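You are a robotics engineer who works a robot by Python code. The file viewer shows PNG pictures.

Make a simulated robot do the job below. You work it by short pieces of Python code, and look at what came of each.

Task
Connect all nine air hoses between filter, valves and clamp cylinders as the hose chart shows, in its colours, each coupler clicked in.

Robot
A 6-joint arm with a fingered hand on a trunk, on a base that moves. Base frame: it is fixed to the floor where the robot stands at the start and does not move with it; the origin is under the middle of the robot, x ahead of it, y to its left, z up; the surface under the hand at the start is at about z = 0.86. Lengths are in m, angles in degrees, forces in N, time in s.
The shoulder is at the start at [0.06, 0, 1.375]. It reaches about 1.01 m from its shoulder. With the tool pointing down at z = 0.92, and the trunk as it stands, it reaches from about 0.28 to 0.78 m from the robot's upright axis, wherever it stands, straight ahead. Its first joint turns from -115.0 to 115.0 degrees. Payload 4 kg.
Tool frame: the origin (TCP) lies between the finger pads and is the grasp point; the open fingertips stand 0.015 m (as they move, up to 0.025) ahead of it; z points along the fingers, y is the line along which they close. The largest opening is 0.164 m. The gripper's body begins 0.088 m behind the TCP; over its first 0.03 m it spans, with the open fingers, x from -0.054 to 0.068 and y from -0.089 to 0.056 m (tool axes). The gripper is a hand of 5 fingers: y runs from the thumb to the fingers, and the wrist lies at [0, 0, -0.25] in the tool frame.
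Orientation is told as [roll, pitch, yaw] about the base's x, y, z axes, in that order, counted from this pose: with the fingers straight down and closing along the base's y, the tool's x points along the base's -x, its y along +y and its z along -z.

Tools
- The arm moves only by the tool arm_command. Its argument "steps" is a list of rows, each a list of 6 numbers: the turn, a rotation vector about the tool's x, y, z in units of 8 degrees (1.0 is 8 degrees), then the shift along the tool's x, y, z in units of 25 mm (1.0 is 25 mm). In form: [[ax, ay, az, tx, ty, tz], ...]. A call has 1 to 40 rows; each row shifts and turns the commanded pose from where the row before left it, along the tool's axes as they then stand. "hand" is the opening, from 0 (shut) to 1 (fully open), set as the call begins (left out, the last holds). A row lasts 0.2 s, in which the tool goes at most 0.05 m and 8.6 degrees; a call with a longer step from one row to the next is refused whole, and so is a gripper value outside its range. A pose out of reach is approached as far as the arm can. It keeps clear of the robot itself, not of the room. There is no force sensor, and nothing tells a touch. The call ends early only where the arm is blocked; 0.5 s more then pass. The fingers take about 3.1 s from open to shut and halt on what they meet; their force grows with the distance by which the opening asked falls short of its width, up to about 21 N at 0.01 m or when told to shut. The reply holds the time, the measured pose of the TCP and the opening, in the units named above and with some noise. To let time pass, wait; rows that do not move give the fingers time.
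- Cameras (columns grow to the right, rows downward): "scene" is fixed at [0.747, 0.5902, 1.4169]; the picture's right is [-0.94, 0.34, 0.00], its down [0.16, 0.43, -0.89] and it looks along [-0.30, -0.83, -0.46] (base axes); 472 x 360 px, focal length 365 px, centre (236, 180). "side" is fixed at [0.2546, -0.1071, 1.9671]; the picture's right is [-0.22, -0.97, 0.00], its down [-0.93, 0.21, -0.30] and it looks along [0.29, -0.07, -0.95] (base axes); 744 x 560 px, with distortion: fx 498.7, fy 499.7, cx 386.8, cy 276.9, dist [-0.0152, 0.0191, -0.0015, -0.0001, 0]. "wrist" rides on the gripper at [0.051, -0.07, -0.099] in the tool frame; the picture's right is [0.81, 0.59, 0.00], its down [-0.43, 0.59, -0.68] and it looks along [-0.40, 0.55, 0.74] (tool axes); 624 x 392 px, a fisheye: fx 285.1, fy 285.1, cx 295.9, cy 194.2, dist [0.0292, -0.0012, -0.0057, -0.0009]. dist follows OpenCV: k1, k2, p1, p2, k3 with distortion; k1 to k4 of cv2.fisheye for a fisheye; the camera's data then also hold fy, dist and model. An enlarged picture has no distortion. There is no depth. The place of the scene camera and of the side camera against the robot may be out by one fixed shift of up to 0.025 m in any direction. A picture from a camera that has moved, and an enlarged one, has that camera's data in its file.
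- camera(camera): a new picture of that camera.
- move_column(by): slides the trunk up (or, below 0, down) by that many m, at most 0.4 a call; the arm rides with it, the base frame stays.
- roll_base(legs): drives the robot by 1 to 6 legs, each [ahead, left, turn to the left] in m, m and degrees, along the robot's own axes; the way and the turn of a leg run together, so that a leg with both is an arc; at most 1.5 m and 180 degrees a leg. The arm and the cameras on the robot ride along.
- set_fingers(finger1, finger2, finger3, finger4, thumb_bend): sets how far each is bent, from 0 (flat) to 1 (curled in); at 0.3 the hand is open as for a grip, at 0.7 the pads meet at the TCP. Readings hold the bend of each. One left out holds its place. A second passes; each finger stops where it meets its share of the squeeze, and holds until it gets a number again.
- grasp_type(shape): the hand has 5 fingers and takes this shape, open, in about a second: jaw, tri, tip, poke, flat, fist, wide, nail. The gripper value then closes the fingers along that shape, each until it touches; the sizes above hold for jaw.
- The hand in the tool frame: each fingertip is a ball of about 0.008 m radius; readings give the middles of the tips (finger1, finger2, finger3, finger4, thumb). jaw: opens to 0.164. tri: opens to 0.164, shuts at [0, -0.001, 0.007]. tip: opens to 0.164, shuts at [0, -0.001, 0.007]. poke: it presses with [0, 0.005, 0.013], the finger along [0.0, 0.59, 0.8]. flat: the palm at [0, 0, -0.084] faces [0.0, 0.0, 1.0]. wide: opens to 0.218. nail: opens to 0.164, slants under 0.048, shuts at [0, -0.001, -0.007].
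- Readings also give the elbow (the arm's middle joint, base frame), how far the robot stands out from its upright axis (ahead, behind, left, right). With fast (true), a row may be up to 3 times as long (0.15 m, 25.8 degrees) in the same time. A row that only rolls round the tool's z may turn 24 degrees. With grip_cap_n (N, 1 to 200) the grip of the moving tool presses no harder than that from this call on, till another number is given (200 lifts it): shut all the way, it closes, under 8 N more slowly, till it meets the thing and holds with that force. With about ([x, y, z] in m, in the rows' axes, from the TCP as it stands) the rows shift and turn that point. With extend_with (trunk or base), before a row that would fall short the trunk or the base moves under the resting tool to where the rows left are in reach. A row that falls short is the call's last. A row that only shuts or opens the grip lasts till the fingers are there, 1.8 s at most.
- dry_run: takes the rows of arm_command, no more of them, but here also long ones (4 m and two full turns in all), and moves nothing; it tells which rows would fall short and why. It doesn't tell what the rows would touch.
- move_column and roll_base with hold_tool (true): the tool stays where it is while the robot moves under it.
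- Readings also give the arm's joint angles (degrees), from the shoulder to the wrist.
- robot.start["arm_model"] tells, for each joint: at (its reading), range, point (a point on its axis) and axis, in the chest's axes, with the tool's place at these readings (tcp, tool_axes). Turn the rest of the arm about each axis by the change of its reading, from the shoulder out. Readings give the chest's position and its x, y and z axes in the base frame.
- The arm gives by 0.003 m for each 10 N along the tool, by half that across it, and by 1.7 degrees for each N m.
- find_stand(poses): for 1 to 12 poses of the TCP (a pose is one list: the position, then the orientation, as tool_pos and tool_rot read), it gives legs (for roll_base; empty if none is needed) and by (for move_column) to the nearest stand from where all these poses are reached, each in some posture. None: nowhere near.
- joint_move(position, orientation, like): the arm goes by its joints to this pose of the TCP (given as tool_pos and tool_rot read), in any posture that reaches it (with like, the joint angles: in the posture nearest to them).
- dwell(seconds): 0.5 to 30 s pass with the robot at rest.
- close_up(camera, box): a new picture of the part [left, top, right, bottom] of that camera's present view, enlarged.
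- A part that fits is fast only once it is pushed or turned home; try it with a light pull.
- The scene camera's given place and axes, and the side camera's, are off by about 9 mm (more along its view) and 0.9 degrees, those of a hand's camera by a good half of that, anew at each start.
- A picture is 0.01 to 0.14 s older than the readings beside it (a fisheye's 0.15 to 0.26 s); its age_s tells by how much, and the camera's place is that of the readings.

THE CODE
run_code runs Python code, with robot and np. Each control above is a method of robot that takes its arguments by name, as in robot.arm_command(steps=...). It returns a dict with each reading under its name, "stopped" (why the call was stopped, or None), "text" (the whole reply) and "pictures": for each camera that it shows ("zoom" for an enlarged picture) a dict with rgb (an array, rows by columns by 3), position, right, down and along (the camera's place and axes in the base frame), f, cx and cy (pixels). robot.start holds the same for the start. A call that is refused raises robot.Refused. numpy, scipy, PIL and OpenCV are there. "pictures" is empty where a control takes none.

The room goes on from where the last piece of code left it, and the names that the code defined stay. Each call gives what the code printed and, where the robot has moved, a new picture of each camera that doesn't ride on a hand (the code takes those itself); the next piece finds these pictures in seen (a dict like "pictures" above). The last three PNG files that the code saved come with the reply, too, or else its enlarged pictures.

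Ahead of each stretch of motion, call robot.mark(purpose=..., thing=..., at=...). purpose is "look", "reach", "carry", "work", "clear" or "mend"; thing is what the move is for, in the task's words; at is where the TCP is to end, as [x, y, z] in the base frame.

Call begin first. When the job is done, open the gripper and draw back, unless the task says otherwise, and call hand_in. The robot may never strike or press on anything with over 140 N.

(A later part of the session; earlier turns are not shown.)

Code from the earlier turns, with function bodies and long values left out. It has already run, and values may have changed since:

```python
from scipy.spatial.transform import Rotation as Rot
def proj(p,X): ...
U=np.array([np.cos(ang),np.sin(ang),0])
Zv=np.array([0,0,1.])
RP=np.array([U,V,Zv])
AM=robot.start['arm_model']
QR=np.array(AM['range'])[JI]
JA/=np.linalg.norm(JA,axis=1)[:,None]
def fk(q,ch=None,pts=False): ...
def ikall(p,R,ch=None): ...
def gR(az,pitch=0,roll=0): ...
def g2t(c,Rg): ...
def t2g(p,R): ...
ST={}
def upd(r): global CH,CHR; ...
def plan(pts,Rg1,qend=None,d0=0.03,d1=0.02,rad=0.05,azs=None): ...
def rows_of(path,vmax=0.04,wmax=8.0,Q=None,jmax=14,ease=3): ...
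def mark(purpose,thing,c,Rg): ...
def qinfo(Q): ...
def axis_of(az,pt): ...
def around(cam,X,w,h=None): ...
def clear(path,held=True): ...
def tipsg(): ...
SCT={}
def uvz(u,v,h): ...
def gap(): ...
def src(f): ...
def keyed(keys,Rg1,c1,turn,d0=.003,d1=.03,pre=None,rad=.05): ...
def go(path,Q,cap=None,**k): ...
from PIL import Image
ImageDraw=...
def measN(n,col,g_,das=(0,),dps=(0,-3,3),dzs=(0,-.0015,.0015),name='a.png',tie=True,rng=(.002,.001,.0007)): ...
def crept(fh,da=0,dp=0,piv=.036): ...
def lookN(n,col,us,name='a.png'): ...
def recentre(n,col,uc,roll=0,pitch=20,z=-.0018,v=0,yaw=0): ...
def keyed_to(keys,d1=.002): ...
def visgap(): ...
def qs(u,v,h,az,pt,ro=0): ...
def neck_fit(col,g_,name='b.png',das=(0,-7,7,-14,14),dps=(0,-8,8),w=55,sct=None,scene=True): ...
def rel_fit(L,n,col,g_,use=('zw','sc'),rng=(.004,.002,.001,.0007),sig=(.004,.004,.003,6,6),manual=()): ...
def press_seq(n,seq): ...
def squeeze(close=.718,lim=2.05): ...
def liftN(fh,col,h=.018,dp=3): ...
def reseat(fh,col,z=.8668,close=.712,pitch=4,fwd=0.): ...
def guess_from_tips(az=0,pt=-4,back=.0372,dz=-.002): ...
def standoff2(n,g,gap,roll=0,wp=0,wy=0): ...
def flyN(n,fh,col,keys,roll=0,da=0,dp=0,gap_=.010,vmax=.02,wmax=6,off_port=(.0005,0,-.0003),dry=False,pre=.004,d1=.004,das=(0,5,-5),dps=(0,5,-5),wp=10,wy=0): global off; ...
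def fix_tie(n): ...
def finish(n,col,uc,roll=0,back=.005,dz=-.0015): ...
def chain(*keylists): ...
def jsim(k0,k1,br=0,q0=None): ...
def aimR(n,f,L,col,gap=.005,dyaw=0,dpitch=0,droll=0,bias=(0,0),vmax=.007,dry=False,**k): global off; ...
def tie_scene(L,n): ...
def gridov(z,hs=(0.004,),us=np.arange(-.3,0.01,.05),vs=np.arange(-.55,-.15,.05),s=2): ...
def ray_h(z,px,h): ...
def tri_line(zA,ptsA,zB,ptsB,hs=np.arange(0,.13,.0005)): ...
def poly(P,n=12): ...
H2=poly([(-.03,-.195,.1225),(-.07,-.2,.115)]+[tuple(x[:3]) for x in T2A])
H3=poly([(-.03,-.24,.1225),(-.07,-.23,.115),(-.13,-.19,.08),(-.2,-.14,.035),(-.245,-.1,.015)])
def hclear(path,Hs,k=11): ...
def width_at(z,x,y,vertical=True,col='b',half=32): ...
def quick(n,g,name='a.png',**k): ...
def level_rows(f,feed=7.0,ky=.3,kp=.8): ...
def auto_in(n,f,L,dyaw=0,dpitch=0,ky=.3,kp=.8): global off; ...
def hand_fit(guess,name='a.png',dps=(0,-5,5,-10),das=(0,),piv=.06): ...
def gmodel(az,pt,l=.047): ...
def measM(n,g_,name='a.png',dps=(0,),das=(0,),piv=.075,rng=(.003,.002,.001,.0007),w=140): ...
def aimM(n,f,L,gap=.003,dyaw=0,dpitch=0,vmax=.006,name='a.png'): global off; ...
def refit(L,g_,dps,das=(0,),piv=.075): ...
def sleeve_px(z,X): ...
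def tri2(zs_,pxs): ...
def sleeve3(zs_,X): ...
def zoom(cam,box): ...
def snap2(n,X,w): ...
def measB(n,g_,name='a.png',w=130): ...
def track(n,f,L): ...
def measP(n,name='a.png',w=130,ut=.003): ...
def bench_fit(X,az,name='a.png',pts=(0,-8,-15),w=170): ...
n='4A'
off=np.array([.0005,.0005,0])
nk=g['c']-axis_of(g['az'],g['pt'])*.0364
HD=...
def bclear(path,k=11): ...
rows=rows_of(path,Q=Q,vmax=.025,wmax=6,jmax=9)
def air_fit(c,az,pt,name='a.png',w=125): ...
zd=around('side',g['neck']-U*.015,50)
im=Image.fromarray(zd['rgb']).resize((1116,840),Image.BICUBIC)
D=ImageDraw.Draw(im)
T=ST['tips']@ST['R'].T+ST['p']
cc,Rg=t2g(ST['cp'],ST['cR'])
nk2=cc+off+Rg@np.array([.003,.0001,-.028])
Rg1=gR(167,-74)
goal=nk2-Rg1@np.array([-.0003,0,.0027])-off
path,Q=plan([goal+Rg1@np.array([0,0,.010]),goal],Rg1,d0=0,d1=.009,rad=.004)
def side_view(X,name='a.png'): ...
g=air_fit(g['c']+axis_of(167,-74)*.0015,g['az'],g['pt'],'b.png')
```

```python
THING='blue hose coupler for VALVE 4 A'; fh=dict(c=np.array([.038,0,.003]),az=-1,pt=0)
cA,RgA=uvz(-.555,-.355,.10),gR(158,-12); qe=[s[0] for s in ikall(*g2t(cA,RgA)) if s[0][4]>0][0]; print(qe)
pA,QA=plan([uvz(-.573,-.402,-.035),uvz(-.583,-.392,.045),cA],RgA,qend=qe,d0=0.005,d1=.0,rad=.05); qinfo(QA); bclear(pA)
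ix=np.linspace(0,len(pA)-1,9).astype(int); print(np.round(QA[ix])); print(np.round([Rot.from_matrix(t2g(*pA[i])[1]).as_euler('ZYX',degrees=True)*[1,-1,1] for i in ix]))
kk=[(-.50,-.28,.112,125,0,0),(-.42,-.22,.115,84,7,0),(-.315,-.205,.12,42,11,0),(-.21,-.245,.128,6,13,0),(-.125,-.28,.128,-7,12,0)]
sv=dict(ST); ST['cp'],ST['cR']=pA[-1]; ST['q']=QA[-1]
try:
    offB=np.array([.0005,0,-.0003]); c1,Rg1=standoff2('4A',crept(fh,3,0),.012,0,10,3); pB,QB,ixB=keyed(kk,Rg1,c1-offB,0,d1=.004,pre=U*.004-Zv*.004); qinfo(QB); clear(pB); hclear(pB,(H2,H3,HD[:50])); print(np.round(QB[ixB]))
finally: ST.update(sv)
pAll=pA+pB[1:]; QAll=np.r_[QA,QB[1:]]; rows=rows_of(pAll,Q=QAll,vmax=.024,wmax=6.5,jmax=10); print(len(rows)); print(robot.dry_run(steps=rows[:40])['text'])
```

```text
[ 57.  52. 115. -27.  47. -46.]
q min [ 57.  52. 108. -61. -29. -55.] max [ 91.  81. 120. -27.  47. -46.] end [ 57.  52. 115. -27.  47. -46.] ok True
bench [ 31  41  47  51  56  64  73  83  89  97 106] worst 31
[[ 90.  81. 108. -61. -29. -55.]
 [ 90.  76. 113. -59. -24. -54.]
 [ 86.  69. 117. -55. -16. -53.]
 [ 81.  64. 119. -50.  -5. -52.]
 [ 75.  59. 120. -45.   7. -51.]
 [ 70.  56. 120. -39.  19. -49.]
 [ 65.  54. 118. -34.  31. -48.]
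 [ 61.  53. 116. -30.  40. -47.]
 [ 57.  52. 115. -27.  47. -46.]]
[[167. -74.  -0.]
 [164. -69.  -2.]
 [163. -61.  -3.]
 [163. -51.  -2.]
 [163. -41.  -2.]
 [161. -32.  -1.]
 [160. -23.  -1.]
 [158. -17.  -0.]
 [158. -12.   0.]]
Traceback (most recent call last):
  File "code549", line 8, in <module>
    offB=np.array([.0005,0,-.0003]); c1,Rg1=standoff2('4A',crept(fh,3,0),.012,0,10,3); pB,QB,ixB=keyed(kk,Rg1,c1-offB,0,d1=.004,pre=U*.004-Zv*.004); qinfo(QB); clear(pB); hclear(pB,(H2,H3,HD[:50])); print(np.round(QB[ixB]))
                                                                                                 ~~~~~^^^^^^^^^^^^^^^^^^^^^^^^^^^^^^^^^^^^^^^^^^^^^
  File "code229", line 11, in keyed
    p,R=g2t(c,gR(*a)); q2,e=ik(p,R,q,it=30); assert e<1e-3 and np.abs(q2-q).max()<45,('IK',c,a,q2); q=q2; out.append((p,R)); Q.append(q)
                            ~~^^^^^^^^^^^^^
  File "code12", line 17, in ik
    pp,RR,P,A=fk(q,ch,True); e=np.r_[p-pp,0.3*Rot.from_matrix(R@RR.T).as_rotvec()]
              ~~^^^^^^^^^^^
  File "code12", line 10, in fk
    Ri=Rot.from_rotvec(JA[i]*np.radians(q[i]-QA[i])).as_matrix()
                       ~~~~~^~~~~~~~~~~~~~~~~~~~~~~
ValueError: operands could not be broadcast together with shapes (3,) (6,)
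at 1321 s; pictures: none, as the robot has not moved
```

```python
Qlift=QA.copy(); plift=pA
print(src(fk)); am=robot.start['arm_model']; print(am); print(JA, QR)
```

```text
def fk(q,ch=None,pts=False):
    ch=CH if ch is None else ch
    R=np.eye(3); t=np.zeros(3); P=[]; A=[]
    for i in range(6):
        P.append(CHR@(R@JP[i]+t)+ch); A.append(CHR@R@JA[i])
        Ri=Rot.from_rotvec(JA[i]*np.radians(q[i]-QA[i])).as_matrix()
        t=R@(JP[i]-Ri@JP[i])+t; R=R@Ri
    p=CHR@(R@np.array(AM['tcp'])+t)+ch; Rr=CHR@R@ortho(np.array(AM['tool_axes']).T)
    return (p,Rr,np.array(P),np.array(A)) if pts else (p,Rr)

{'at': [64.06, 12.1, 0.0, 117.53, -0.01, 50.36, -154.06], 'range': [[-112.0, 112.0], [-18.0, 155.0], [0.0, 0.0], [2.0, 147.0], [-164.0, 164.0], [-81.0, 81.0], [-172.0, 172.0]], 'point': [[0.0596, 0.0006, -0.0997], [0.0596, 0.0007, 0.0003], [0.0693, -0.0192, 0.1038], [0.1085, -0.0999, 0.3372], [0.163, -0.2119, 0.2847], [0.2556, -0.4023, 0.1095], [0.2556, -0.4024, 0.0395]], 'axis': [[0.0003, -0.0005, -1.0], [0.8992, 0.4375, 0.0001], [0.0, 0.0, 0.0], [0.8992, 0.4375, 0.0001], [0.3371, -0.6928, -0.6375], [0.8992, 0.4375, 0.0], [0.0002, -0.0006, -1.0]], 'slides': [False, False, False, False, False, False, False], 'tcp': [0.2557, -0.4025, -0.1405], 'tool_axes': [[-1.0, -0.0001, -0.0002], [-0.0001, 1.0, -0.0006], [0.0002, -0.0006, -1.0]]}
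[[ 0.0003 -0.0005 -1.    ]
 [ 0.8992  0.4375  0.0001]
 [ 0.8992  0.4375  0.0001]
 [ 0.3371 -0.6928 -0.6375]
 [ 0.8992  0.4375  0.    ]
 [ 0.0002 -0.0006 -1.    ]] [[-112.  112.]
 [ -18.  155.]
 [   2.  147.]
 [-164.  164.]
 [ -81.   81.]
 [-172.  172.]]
at 1321 s; pictures: none, as the robot has not moved
```

```python
QA=np.delete(np.array(AM['at']),2)
print([np.round((fk(Qlift[i])[0]-plift[i][0])*1000,2) for i in (0,10,-1)], np.round((fk(ST['q'])[0]-ST['p'])*1000,1))
sv=dict(ST); ST['cp'],ST['cR']=plift[-1]; ST['q']=Qlift[-1]
try:
    offB=np.array([.0005,0,-.0003]); c1,Rg1=standoff2('4A',crept(fh,3,0),.012,0,10,3); pturn,Qturn,ixB=keyed(kk,Rg1,c1-offB,0,d1=.004,pre=U*.004-Zv*.004); qinfo(Qturn); clear(pturn); hclear(pturn,(H2,H3,HD[:50])); print(np.round(Qturn[ixB]))
finally: ST.update(sv)
pAll=plift+pturn[1:]; QAll=np.r_[Qlift,Qturn[1:]]; rows=rows_of(pAll,Q=QAll,vmax=.024,wmax=6.5,jmax=10); print(len(rows)); print(robot.dry_run(steps=rows[:40])['text'])
```

```text
[array([0., 0., 0.]), array([-0.,  0.,  0.]), array([-0.,  0.,  0.])] [-1.3 -1.5  0.7]
q min [ 37.  52. 101. -27.  45. -46.] max [ 61.  64. 121. 145.  69. -25.] end [ 37.  64. 101. 145.  45. -25.] ok True
max u (mm) [-361. -325. -318. -342. -334. -293. -242. -186. -132.  -78.  -25.] worst -25
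min h (mm) [ 89.  97. 102. 104. 107. 109. 113. 116. 118. 115. 100.] worst 89
nose pitch [-12, -4, 2, 6, 8, 11, 12, 13, 13, 12, 10]
[256 226 202 174 150 132 102  71  46  37  22] worst 22
[344 297 257 226 186 152 128  97  69  42  22] worst 22
[105  90  84  85  93 101 106  92  77  53  29] worst 29
[[ 55.  59. 104.  -0.  65. -36.]
 [ 60.  61. 104.  31.  67. -27.]
 [ 60.  60. 115.  75.  60. -30.]
 [ 49.  59. 121. 125.  61. -36.]
 [ 41.  60. 112. 144.  54. -31.]]
44
every row is in reach
fingertips at the last pose, as now bent (base frame): [[0.6, -0.318, 1.016], [0.588, -0.305, 0.99], [0.554, -0.292, 1.038], [0.59, -0.285, 0.99], [0.606, -0.277, 1.017]]
at 1321 s; pictures: scene, side
```

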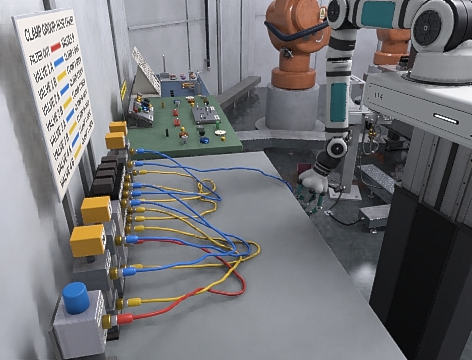

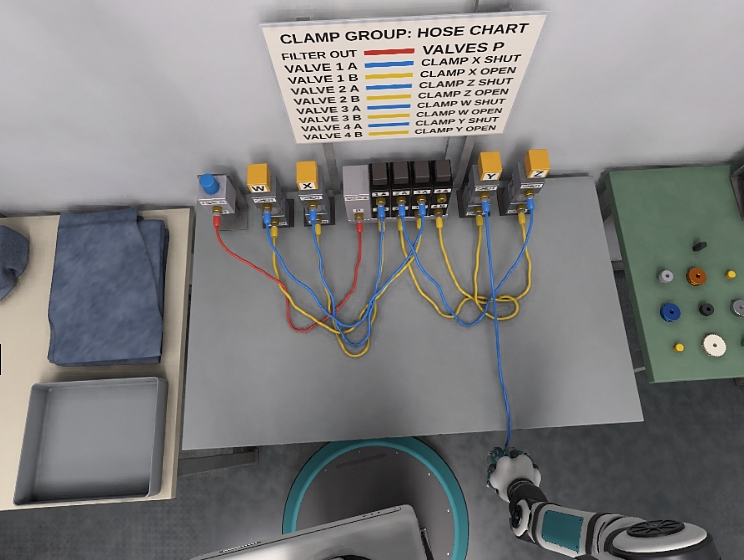

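```python
k=len(plift)-1+ixB[2]; mark('carry',THING,c1,Rg1)
r=go(pAll[:k+1],QAll[:k+1],vmax=.022,wmax=6,jmax=10); tipsg(); print('vis %.2f gap %.1f'%(visgap(),gap()))
fh2=neck_fit('b',fh,'a.png',das=(0,7),dps=(0,),scene=True)
```

```text
t 1328.9 pinch [ 0.4171 -0.2002  0.9818] err(mm,g-frame) [0.8 1.6 0.3] rot [-0.09  0.14  0.1 ] q [ 60.6  59.4 115.7  74.6  60.2 -30.8]
  f2 [ 1.8 -9.4  2.5] f4 [2.3 9.5 2.1] [0.57, 0.69, 1.0, 0.69, 0.57]
vis 3.69 gap 18.9
in hand: collar [37.2  3.8 14.2] yaw 6.6 pitch 21.5 | world pitch 32.4 | rear from tips [5.2 0.3 0.1] [59, 2] 0.96 gap 18.9 vis 3.8
at 1331 s; pictures: scene, side, a.png
```

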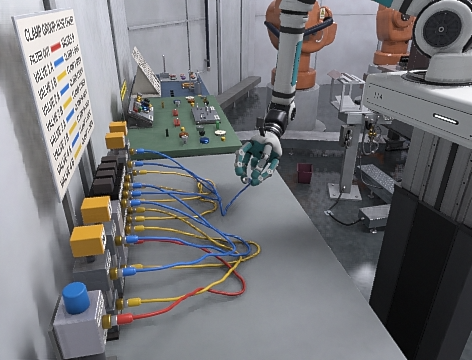

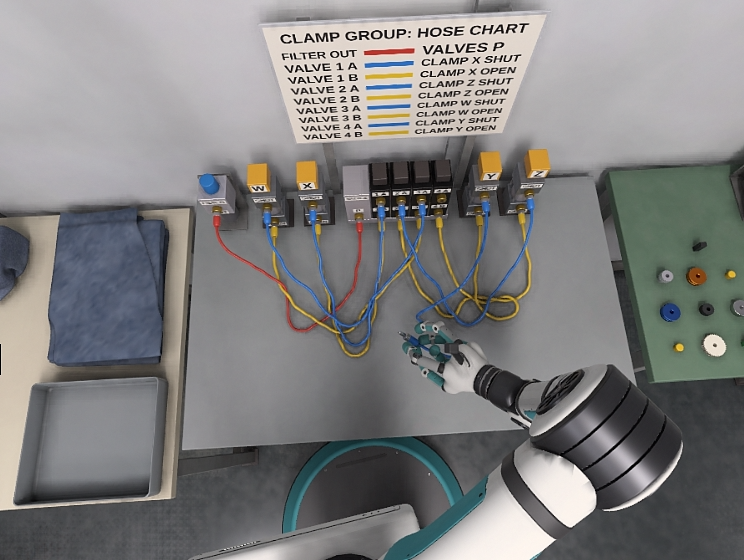

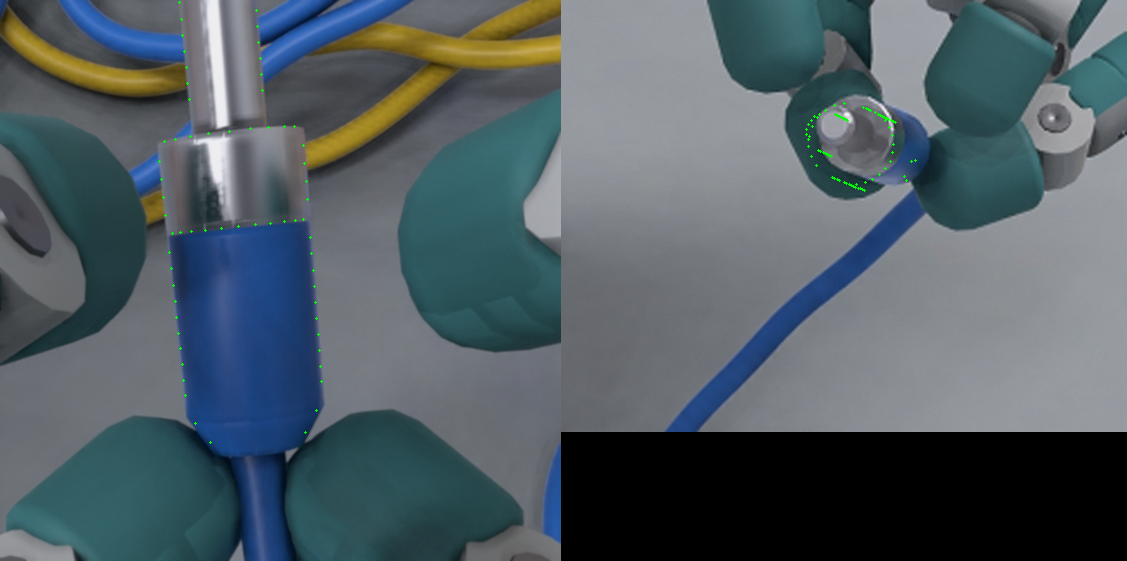

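```python
zs=around('scene',uvz(-.25,-.27,.05),150); zd=around('side',uvz(-.25,-.28,.04),190)
w=robot.camera(camera='wrist')['pictures']['wrist']['rgb']
gridov(zs,us=np.arange(-.45,-.04,.05),vs=np.arange(-.45,-.09,.05),s=2.4).save('a.png'); gridov(zd,us=np.arange(-.45,-.04,.05),vs=np.arange(-.45,-.09,.05),s=1.5).save('b.png'); Image.fromarray(w).resize((1248,784),Image.BICUBIC).save('c.png')
```

```text
at 1331 s; pictures: a.png, b.png, c.png
```

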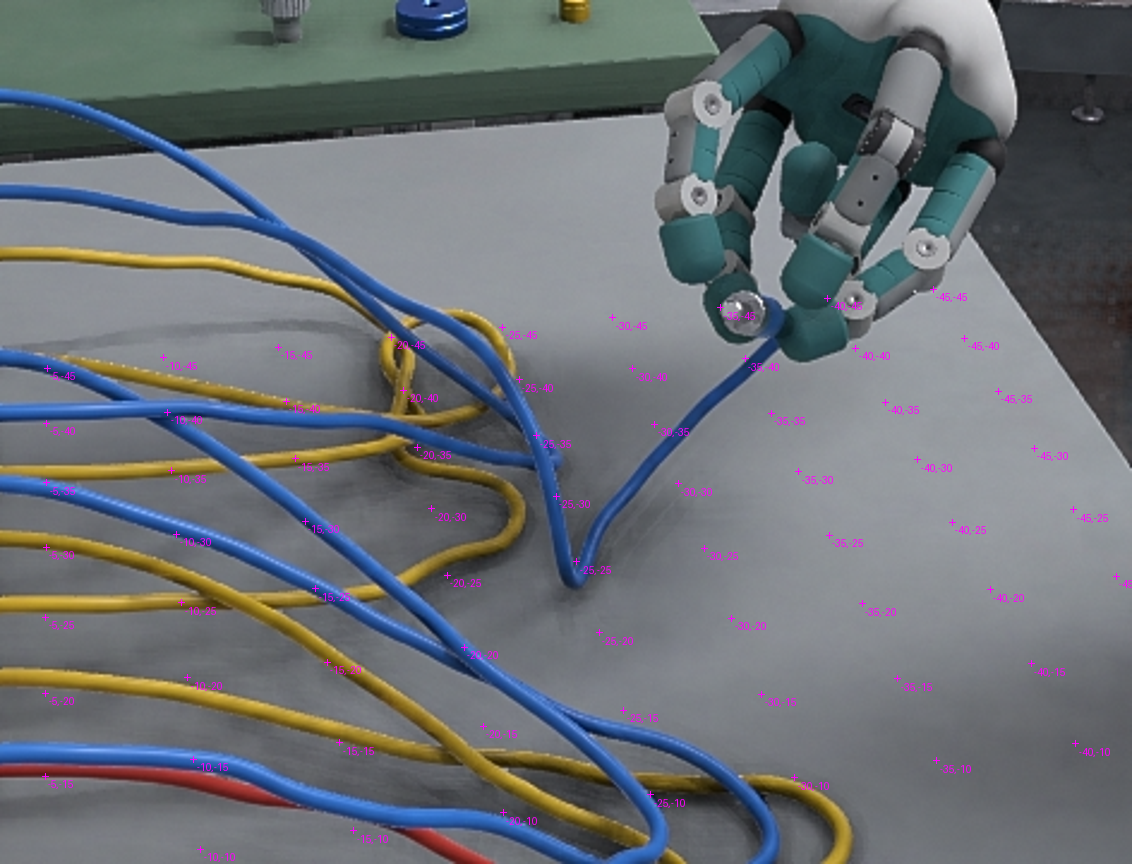

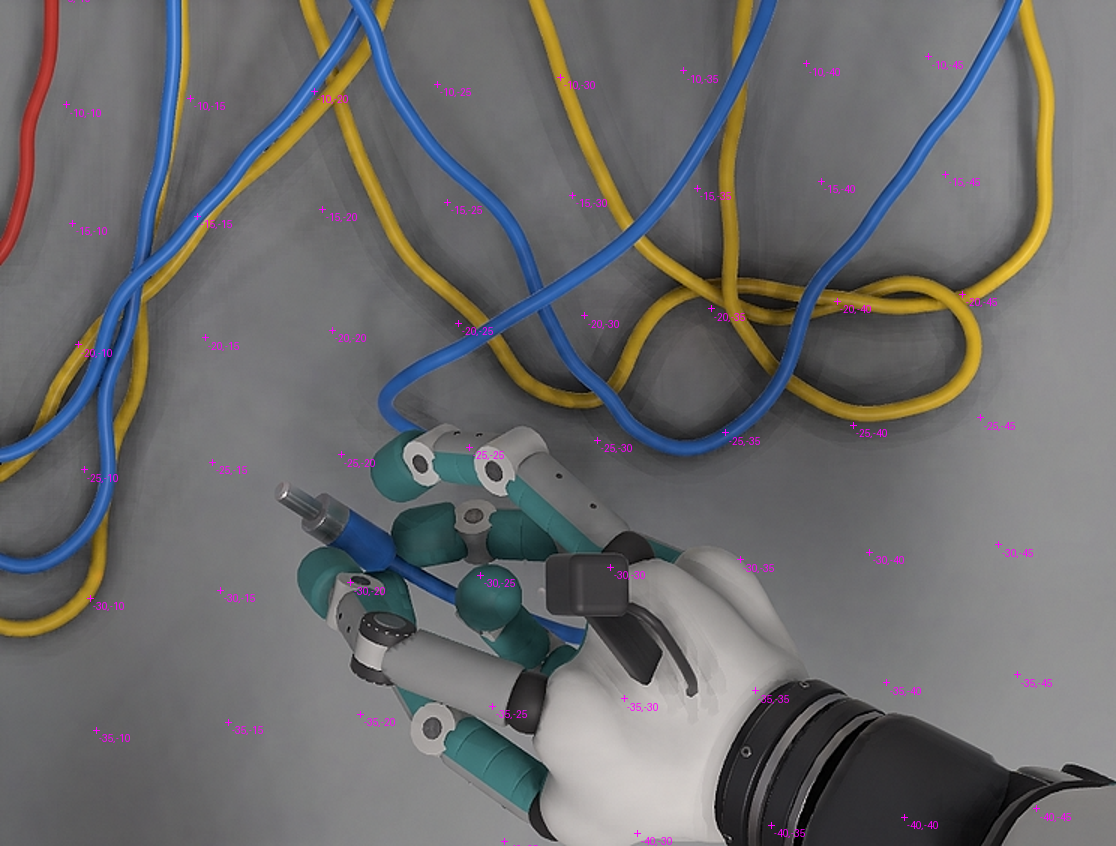

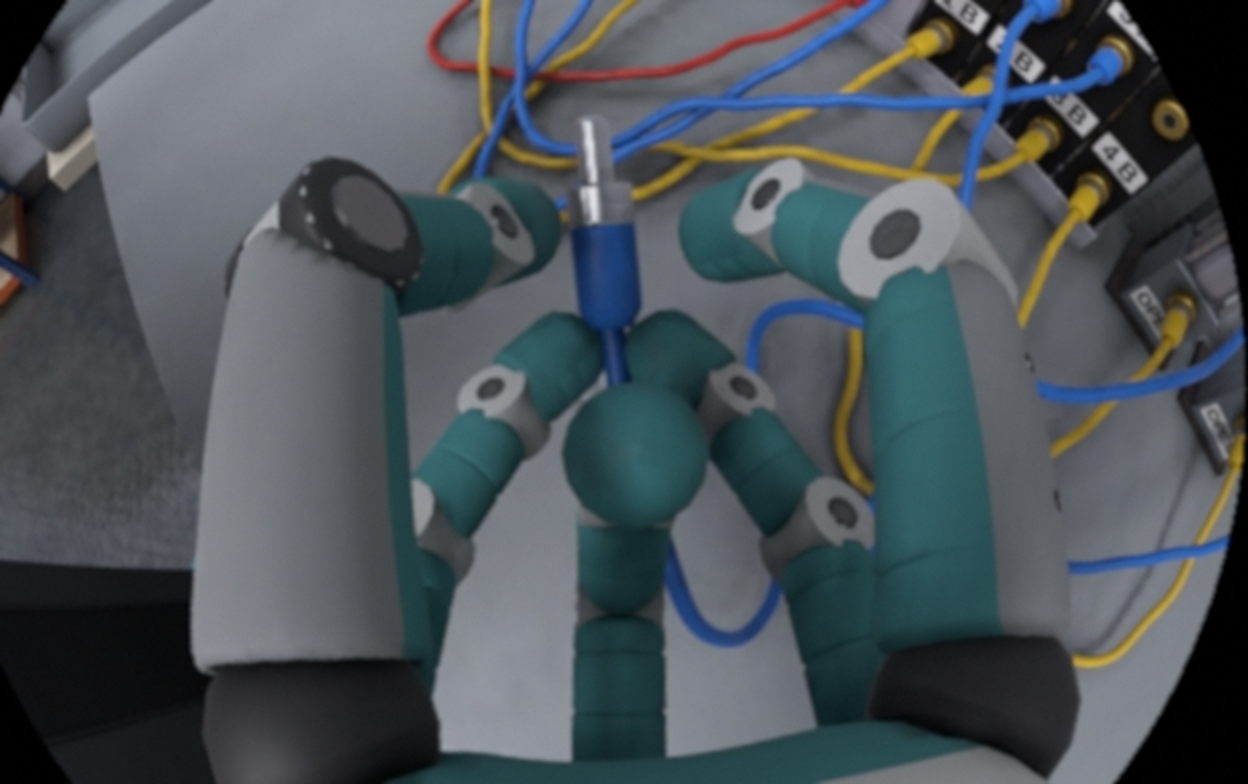

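```python
ka=[(-.305,-.14,.125,28,18,0),(-.225,-.125,.15,6,22,0),(-.15,-.195,.16,-4,22,0),(-.112,-.272,.128,-8,16,0)]
path,Q,ix=keyed_to(ka); qinfo(Q); clear(path); H1=poly([(-.03,-.15,.1225),(-.08,-.148,.112),(-.15,-.135,.07),(-.2,-.115,.035),(-.27,-.105,.008)])
hclear(path,(H1,H2,H3))
go(path,Q,vmax=.018,wmax=5); off=offB.copy(); tipsg(); print('vis %.2f gap %.1f'%(visgap(),gap()))
fh2=neck_fit('b',dict(c=np.array([.038,0,.009]),az=0,pt=12),'a.png',das=(0,-6),dps=(0,-8,8),scene=True)
zs=around('scene',uvz(-.2,-.25,.06),150); Image.fromarray(zs['rgb']).resize((944,720),Image.BICUBIC).save('b.png')
```

```text
q min [ 34.  60. 111.  74.  59. -48.] max [ 61.  63. 132. 149.  80. -30.] end [ 39.  62. 111. 147.  59. -32.] ok False
max u (mm) [-277. -276. -264. -236. -202. -171. -145. -123. -103.  -88.  -73.] worst -73
min h (mm) [110. 112. 117. 122. 128. 134. 138. 138. 134. 127. 118.] worst 110
nose pitch [11, 15, 18, 20, 22, 22, 22, 22, 21, 19, 16]
[147 129 116 110  99  90  80  71  70  79  89] worst 69
[125 131 139 139 123 103  82  63  52  35  33] worst 31
[143 129 115 105  97  88  78  68  55  39  34] worst 34
Traceback (most recent call last):
  File "code554", line 4, in <module>
    go(path,Q,vmax=.018,wmax=5); off=offB.copy(); tipsg(); print('vis %.2f gap %.1f'%(visgap(),gap()))
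    ~~^^^^^^^^^^^^^^^^^^^^^^^^^
  File "code241", line 12, in go
    assert np.all(Q>lo) and np.all(Q<hi),(Q.min(0),Q.max(0))
           ^^^^^^^^^^^^^^^^^^^^^^^^^^^^^
AssertionError: (array([ 34.3894,  59.7192, 111.3666,  74.4906,  58.5069, -48.2338]), array([ 60.6287,  62.9285, 131.7243, 149.2472,  80.2136, -30.3014]))
at 1331 s; pictures: none, as the robot has not moved
```

```python
ka=[(-.305,-.14,.125,28,15,0),(-.225,-.125,.15,6,17,0),(-.15,-.195,.16,-4,20,0),(-.112,-.272,.128,-8,16,0)]
path,Q,ix=keyed_to(ka); qinfo(Q)
go(path,Q,vmax=.018,wmax=5); off=offB.copy(); tipsg(); print('vis %.2f gap %.1f'%(visgap(),gap()))
fh2=neck_fit('b',dict(c=np.array([.038,0,.009]),az=0,pt=12),'a.png',das=(0,-6),dps=(0,-8,8),scene=True)
zs=around('scene',uvz(-.2,-.25,.06),150); Image.fromarray(zs['rgb']).resize((944,720),Image.BICUBIC).save('b.png')
```

```text
q min [ 34.  58. 111.  74.  59. -47.] max [ 61.  62. 134. 149.  74. -30.] end [ 39.  62. 111. 147.  59. -32.] ok True
t 1335.3 pinch [ 0.6071 -0.2947  0.9888] err(mm,g-frame) [-0.3  0.4 -0.1] rot [-0.31 -0.08  0.01] q [ 39.3  61.9 111.8 147.   58.8 -32.4]
  f2 [ 1.8 -9.4  2.5] f4 [2.3 9.5 2.1] [0.57, 0.69, 1.0, 0.69, 0.57]
vis 3.20 gap 18.9
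in hand: collar [38.9  3.3  3.3] yaw 5.8 pitch 0.2 | world pitch 16.1 | rear from tips [ 4.7 -0.   0.9] [64, 38] 0.95 gap 18.9 vis 3.2
at 1339 s; pictures: scene, side, a.png, b.png
```

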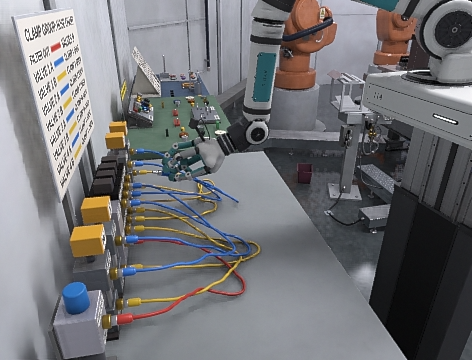

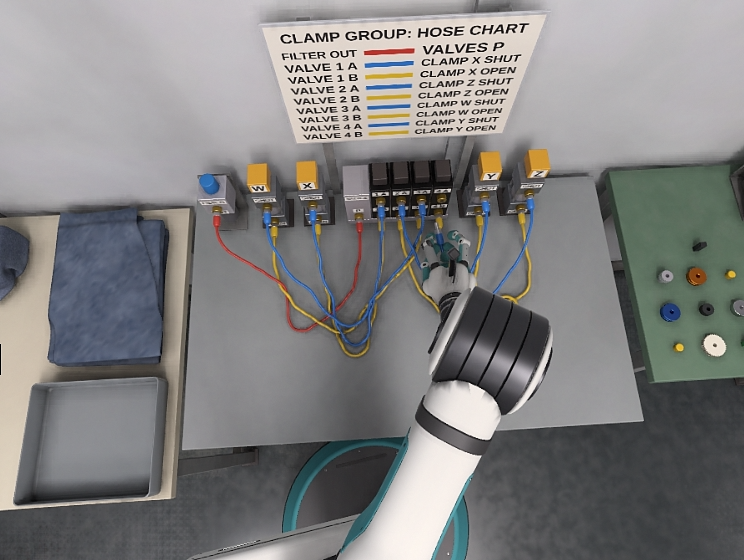

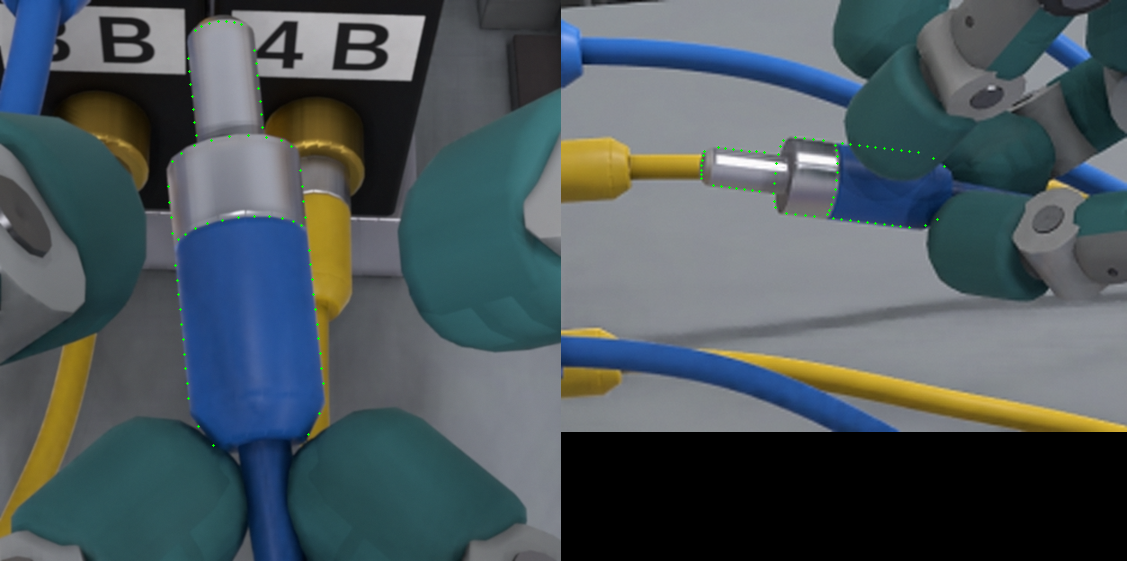

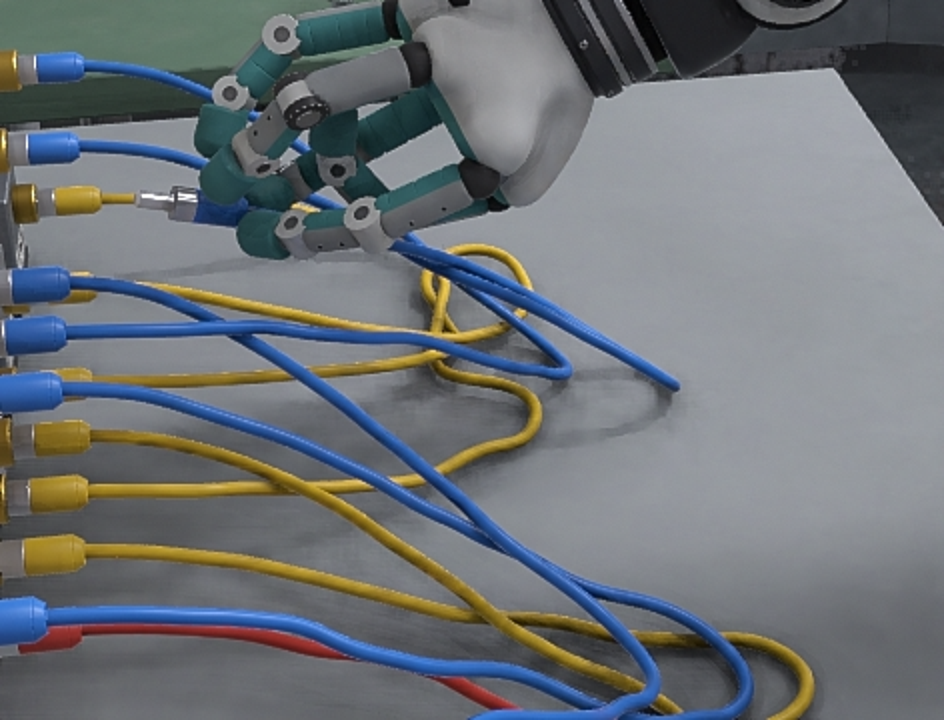

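```python
print({k:np.round(RP@v*1000,1).tolist() for k,v in SCT.items()})
g_=crept(fh2,0,1); c1,Rg1=standoff2(n,g_,.010,0,9,3); path,Q=plan([c1-offB-U*.012,c1-offB],Rg1,d0=0,d1=.003,rad=.01); qinfo(Q); hclear(path,(H3,))
mark('carry',THING,c1,Rg1); go(path,Q,vmax=.010,wmax=3); tipsg(); print('vis %.2f'%visgap())
f,L=measN(n,'b',g_,dps=(0,5),dzs=(0,),rng=(.004,.002,.001,.0007))
```

```text
{'XO': [0.3, 0.1, 0.1], 'P': [0.3, 0.0, 0.2], '1B': [-0.5, -0.1, 0.2], '2B': [-0.6, -0.1, 0.2], '4B': [-0.6, -0.1, 0.2], 'YO': [0.4, 0.0, 0.2], 'ZO': [0.5, 0.0, 0.2], '3B': [-0.6, -0.1, 0.2], 'XS': [0.2, -0.0, 0.2], 'WO': [0.2, 0.0, 0.2], 'F': [-0.2, -0.1, 0.0], '1A': [-0.0, -0.1, 0.1], '3A': [0.0, -0.0, 0.1], 'WS': [0.0, -0.0, 0.0], 'ZS': [-0.0, 0.0, 0.2], '2A': [0.0, 0.0, 0.0], 'YS': [-0.0, 0.0, 0.3]}
q min [ 36.  62. 103. 146.  42. -32.] max [ 40.  62. 112. 150.  59. -26.] end [ 36.  62. 103. 150.  42. -26.] ok True
[34 32 29 27 25 24 23 23 23 22 19] worst 19
t 1340.8 pinch [ 0.6529 -0.3176  0.9738] err(mm,g-frame) [0.4 0.4 1.5] rot [-0.27  0.05  0.13] q [ 35.4  62.1 102.7 150.3  42.2 -26.4]
  f2 [ 1.8 -9.4  2.5] f4 [2.6 9.  0.8] [0.57, 0.69, 1.0, 0.69, 0.57]
vis 3.20
scene tie [-1.4  0.  -0.2] 16 -0.4
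cam shift [-0.   0.5 -0. ] hole (boss [0.1 0.3 0.1]) slide 0.1 | tip u,v,z [-10.1  -0.3  -1.7] yaw 2.0 pitch 6.5 [52, 35] 0.97 | in hand [38.7  2.7  3. ] 4.7 -1.3
gap 18.5
at 1341 s; pictures: scene, side, a.png
```

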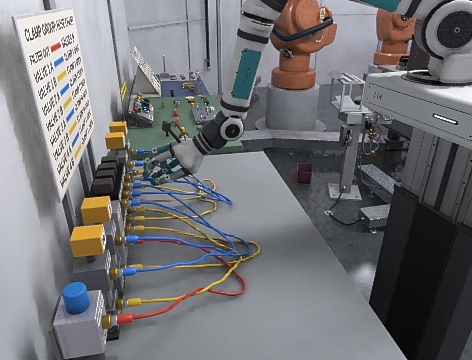

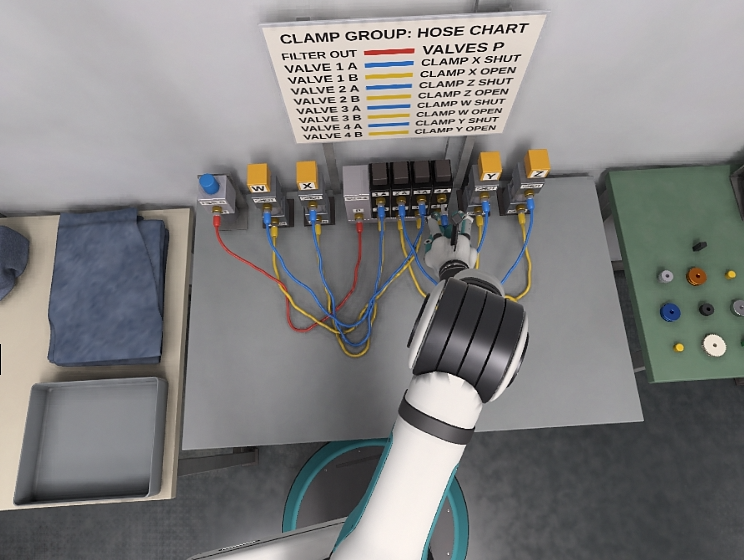

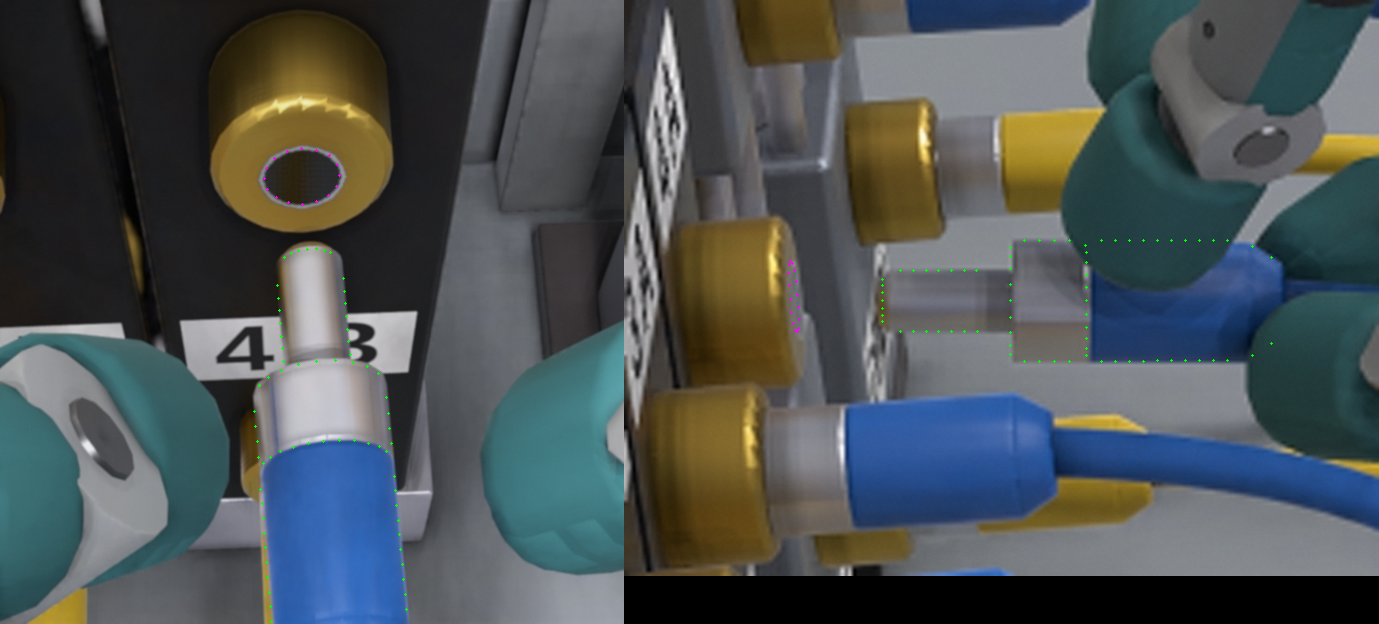

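```python
SCT['4A']=(SCT['3A']+SCT['4B'])/2
f,L,u=auto_in(n,f,L,dyaw=-1,dpitch=-1.5,ky=.3,kp=.5); print(u,ST['q'])
```

```text
q min [ 35.  61. 102. 150.  39. -26.] max [ 36.  62. 103. 152.  42. -26.] end [ 35.  61. 102. 152.  39. -26.] ok True
t 1341.6 pinch [ 0.6594 -0.3183  0.9738] err(mm,g-frame) [-0.2 -0.6 -1.6] rot [ 0.08 -0.09 -0.03] q [ 34.4  61.4 102.1 151.8  39.3 -25.6]
  f2 [ 1.8 -9.4  2.5] f4 [1.5 8.9 2. ] [0.57, 0.69, 1.0, 0.69, 0.57]
cam shift [-1.3 -0.9 -0.9] hole (boss [-1.  -1.  -0.7]) slide -1.3 | tip u,v,z [-4.6 -0.9 -0.4] yaw 0.8 pitch 5.1 [52, 39] 0.95 | in hand [38.4  2.7  3.5] 4.6 -1.2
gap 18.4
t 1342.6 pinch [ 0.6655 -0.3174  0.9756] err(mm,g-frame) [-1.3  0.3 -0.1] rot [ 0.08 -0.09 -0.03] q [ 33.9  61.7 100.9 152.   38.5 -25.2]
  f2 [ 1.8 -9.4  2.5] f4 [1.5 8.9 2. ] [0.57, 0.69, 1.0, 0.69, 0.57]
   tips mid (reading) [-49.4  -0.   -5.6] f2 [-49.9  -9.2  -5.5] f4 [-48.9   9.1  -5.8]
cam shift [0.3 0.6 0.2] hole (boss [0.4 0.2 0.3]) slide -1.2 | tip u,v,z [2.4 0.  0. ] yaw 0.2 pitch 4.7 [58, 43] 0.92 | in hand [38.1  2.3  3.6] 4.0 -1.6
gap 18.4
   fit took 6.5 s
t 1343.9 pinch [ 0.6727 -0.3182  0.9798] err(mm,g-frame) [-1.1  0.6 -0.5] rot [0.16 0.06 0.14] q [ 33.3  60.7  99.8 150.5  34.1 -23. ]
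  f2 [ 1.8 -8.4  2.1] f4 [ 1.7  8.9 -0.9] [0.57, 0.69, 1.0, 0.68, 0.57]
   tips mid (reading) [-41.9   1.   -3. ] f2 [-42.6  -7.7  -1.6] f4 [-41.3   9.7  -4.3]
   collar u -8.3 pitch 2.6 [23] give [-1.   0.6 -0.6]
gap 17.6
-0.008295592352753579 [ 33.3  60.7  99.8 150.5  34.1 -23. ]
at 1344 s; pictures: scene, side, a.png, b.png, c.png
```

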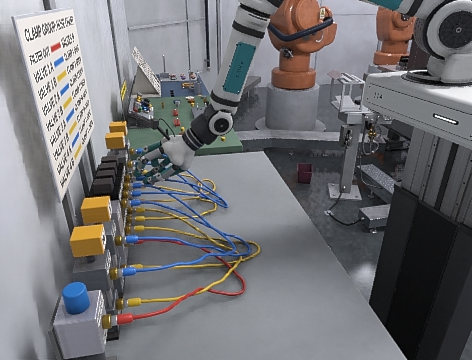

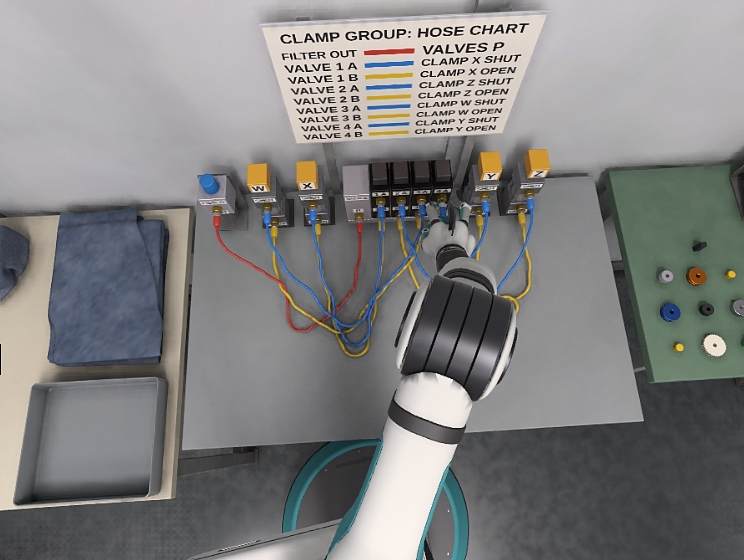

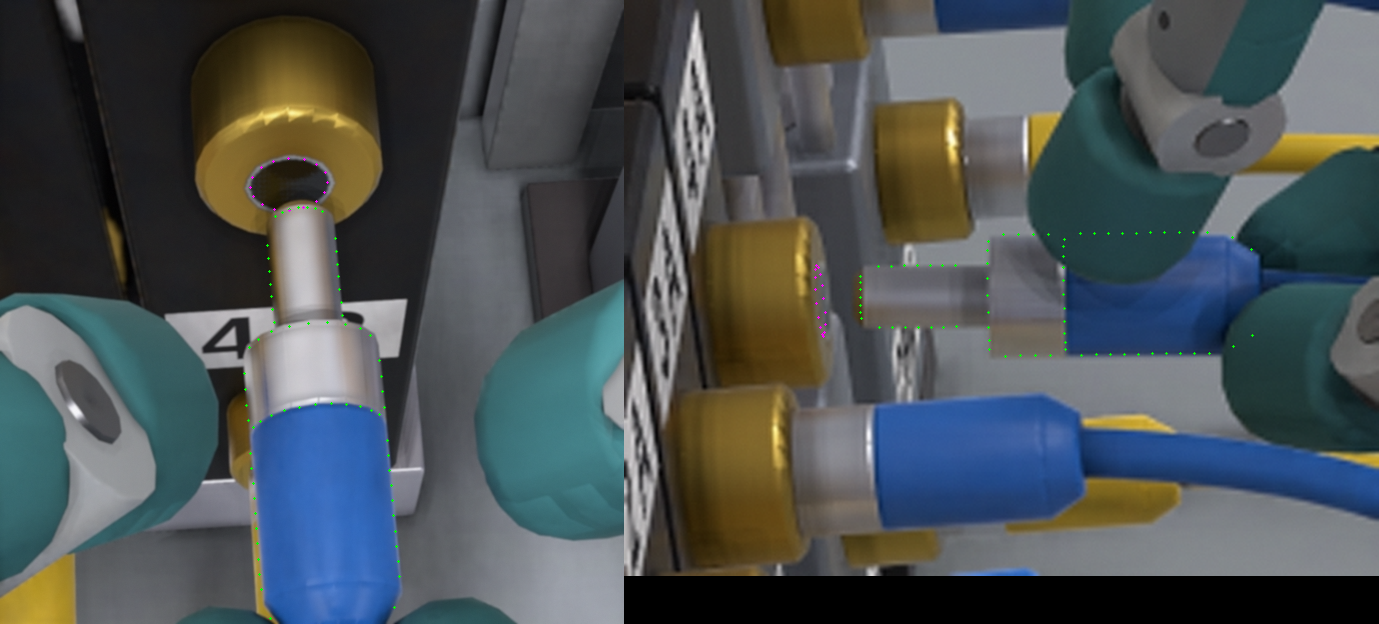

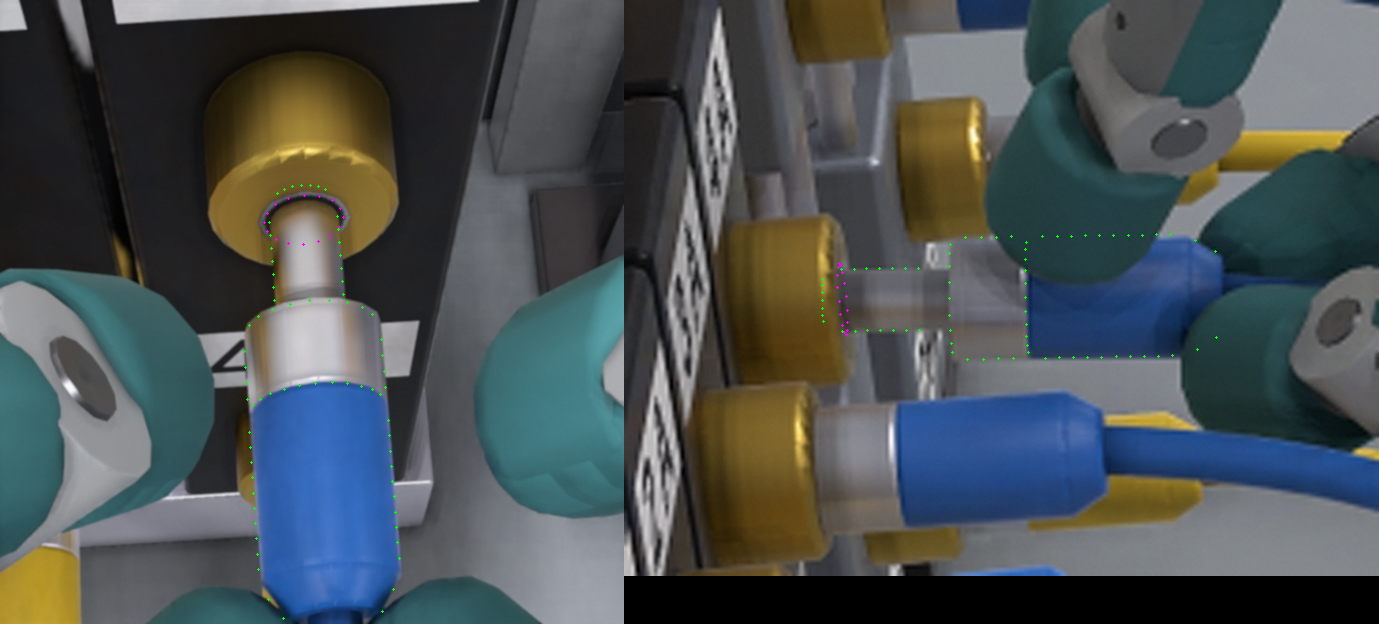

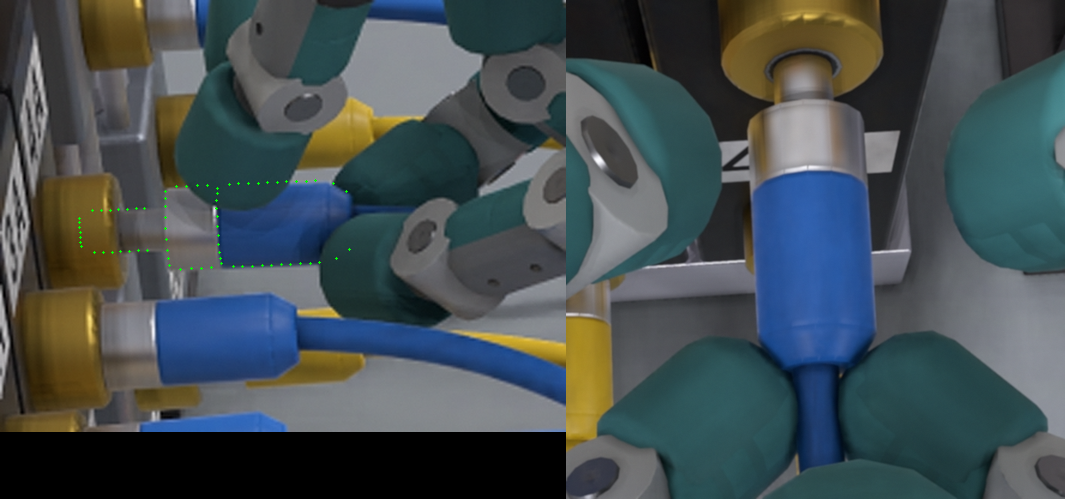

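```python
press_seq(n,[(1.5,0,1,0,0),(1.7,0,.6,0,0)])
u=lookN(n,'b',(-.007,-.005,-.009),'a.png')
if -.0075<u<-.003:
    m=recentre(n,'b',u,z=-.0014,roll=0,yaw=0); u2=lookN(n,'b',(u,u-.002,u+.002),'c.png'); print('vis %.2f'%visgap(),ST['q'])
```

```text
t 1344.7 pinch [ 0.6741 -0.3176  0.9794] err(mm,g-frame) [-3.2  1.2 -2.4] rot [ 0.11  0.14 -0.01] q [ 33.2  60.6  99.6 150.4  33.8 -22.8]
  f2 [ 1.9 -8.2  3.3] f4 [ 2.2 10.7  1.6] [0.57, 0.7, 1.0, 0.69, 0.57]
   tips mid (reading) [-40.4   2.7  -1.5] f2 [-41.2  -6.7  -0.8] f4 [-39.5  12.1  -2.3]
   collar u -6.2 pitch -0.4 [24] give [-3.   1.5 -2.6]
gap 19.0
t 1346.5 pinch [ 0.6703 -0.3174  0.9825] err(mm,g-frame) [-0.1  0.9  0.3] rot [-0.01  0.22  0.07] q [ 36.5  67.5  99.8 149.7  56.7 -29.2]
  f2 [ -0.2 -16.7   0.2] f4 [-0.1 15.8 -0.5] [0.57, 0.66, 1.0, 0.65, 0.57]
   tips mid (reading) [-46.2   0.8  -1.2] f2 [-46.3 -15.5  -0.9] f4 [-46.   17.   -1.6]
  f2 [ 1.  -9.1  1.1] f4 [0.6 9.9 1.2] [0.57, 0.69, 1.0, 0.69, 0.57]
   tips mid (reading) [-45.2   1.6  -0.9] f2 [-45.   -7.9  -0.9] f4 [-45.5  11.1  -0.9]
   collar u -6.4 pitch 2.4 [32] give [ 0.3  0.9 -1. ]
gap 19.0
vis 2.41 [ 36.6  67.5  99.8 149.7  56.7 -29.1]
at 1347 s; pictures: scene, side, a.png, c.png
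```

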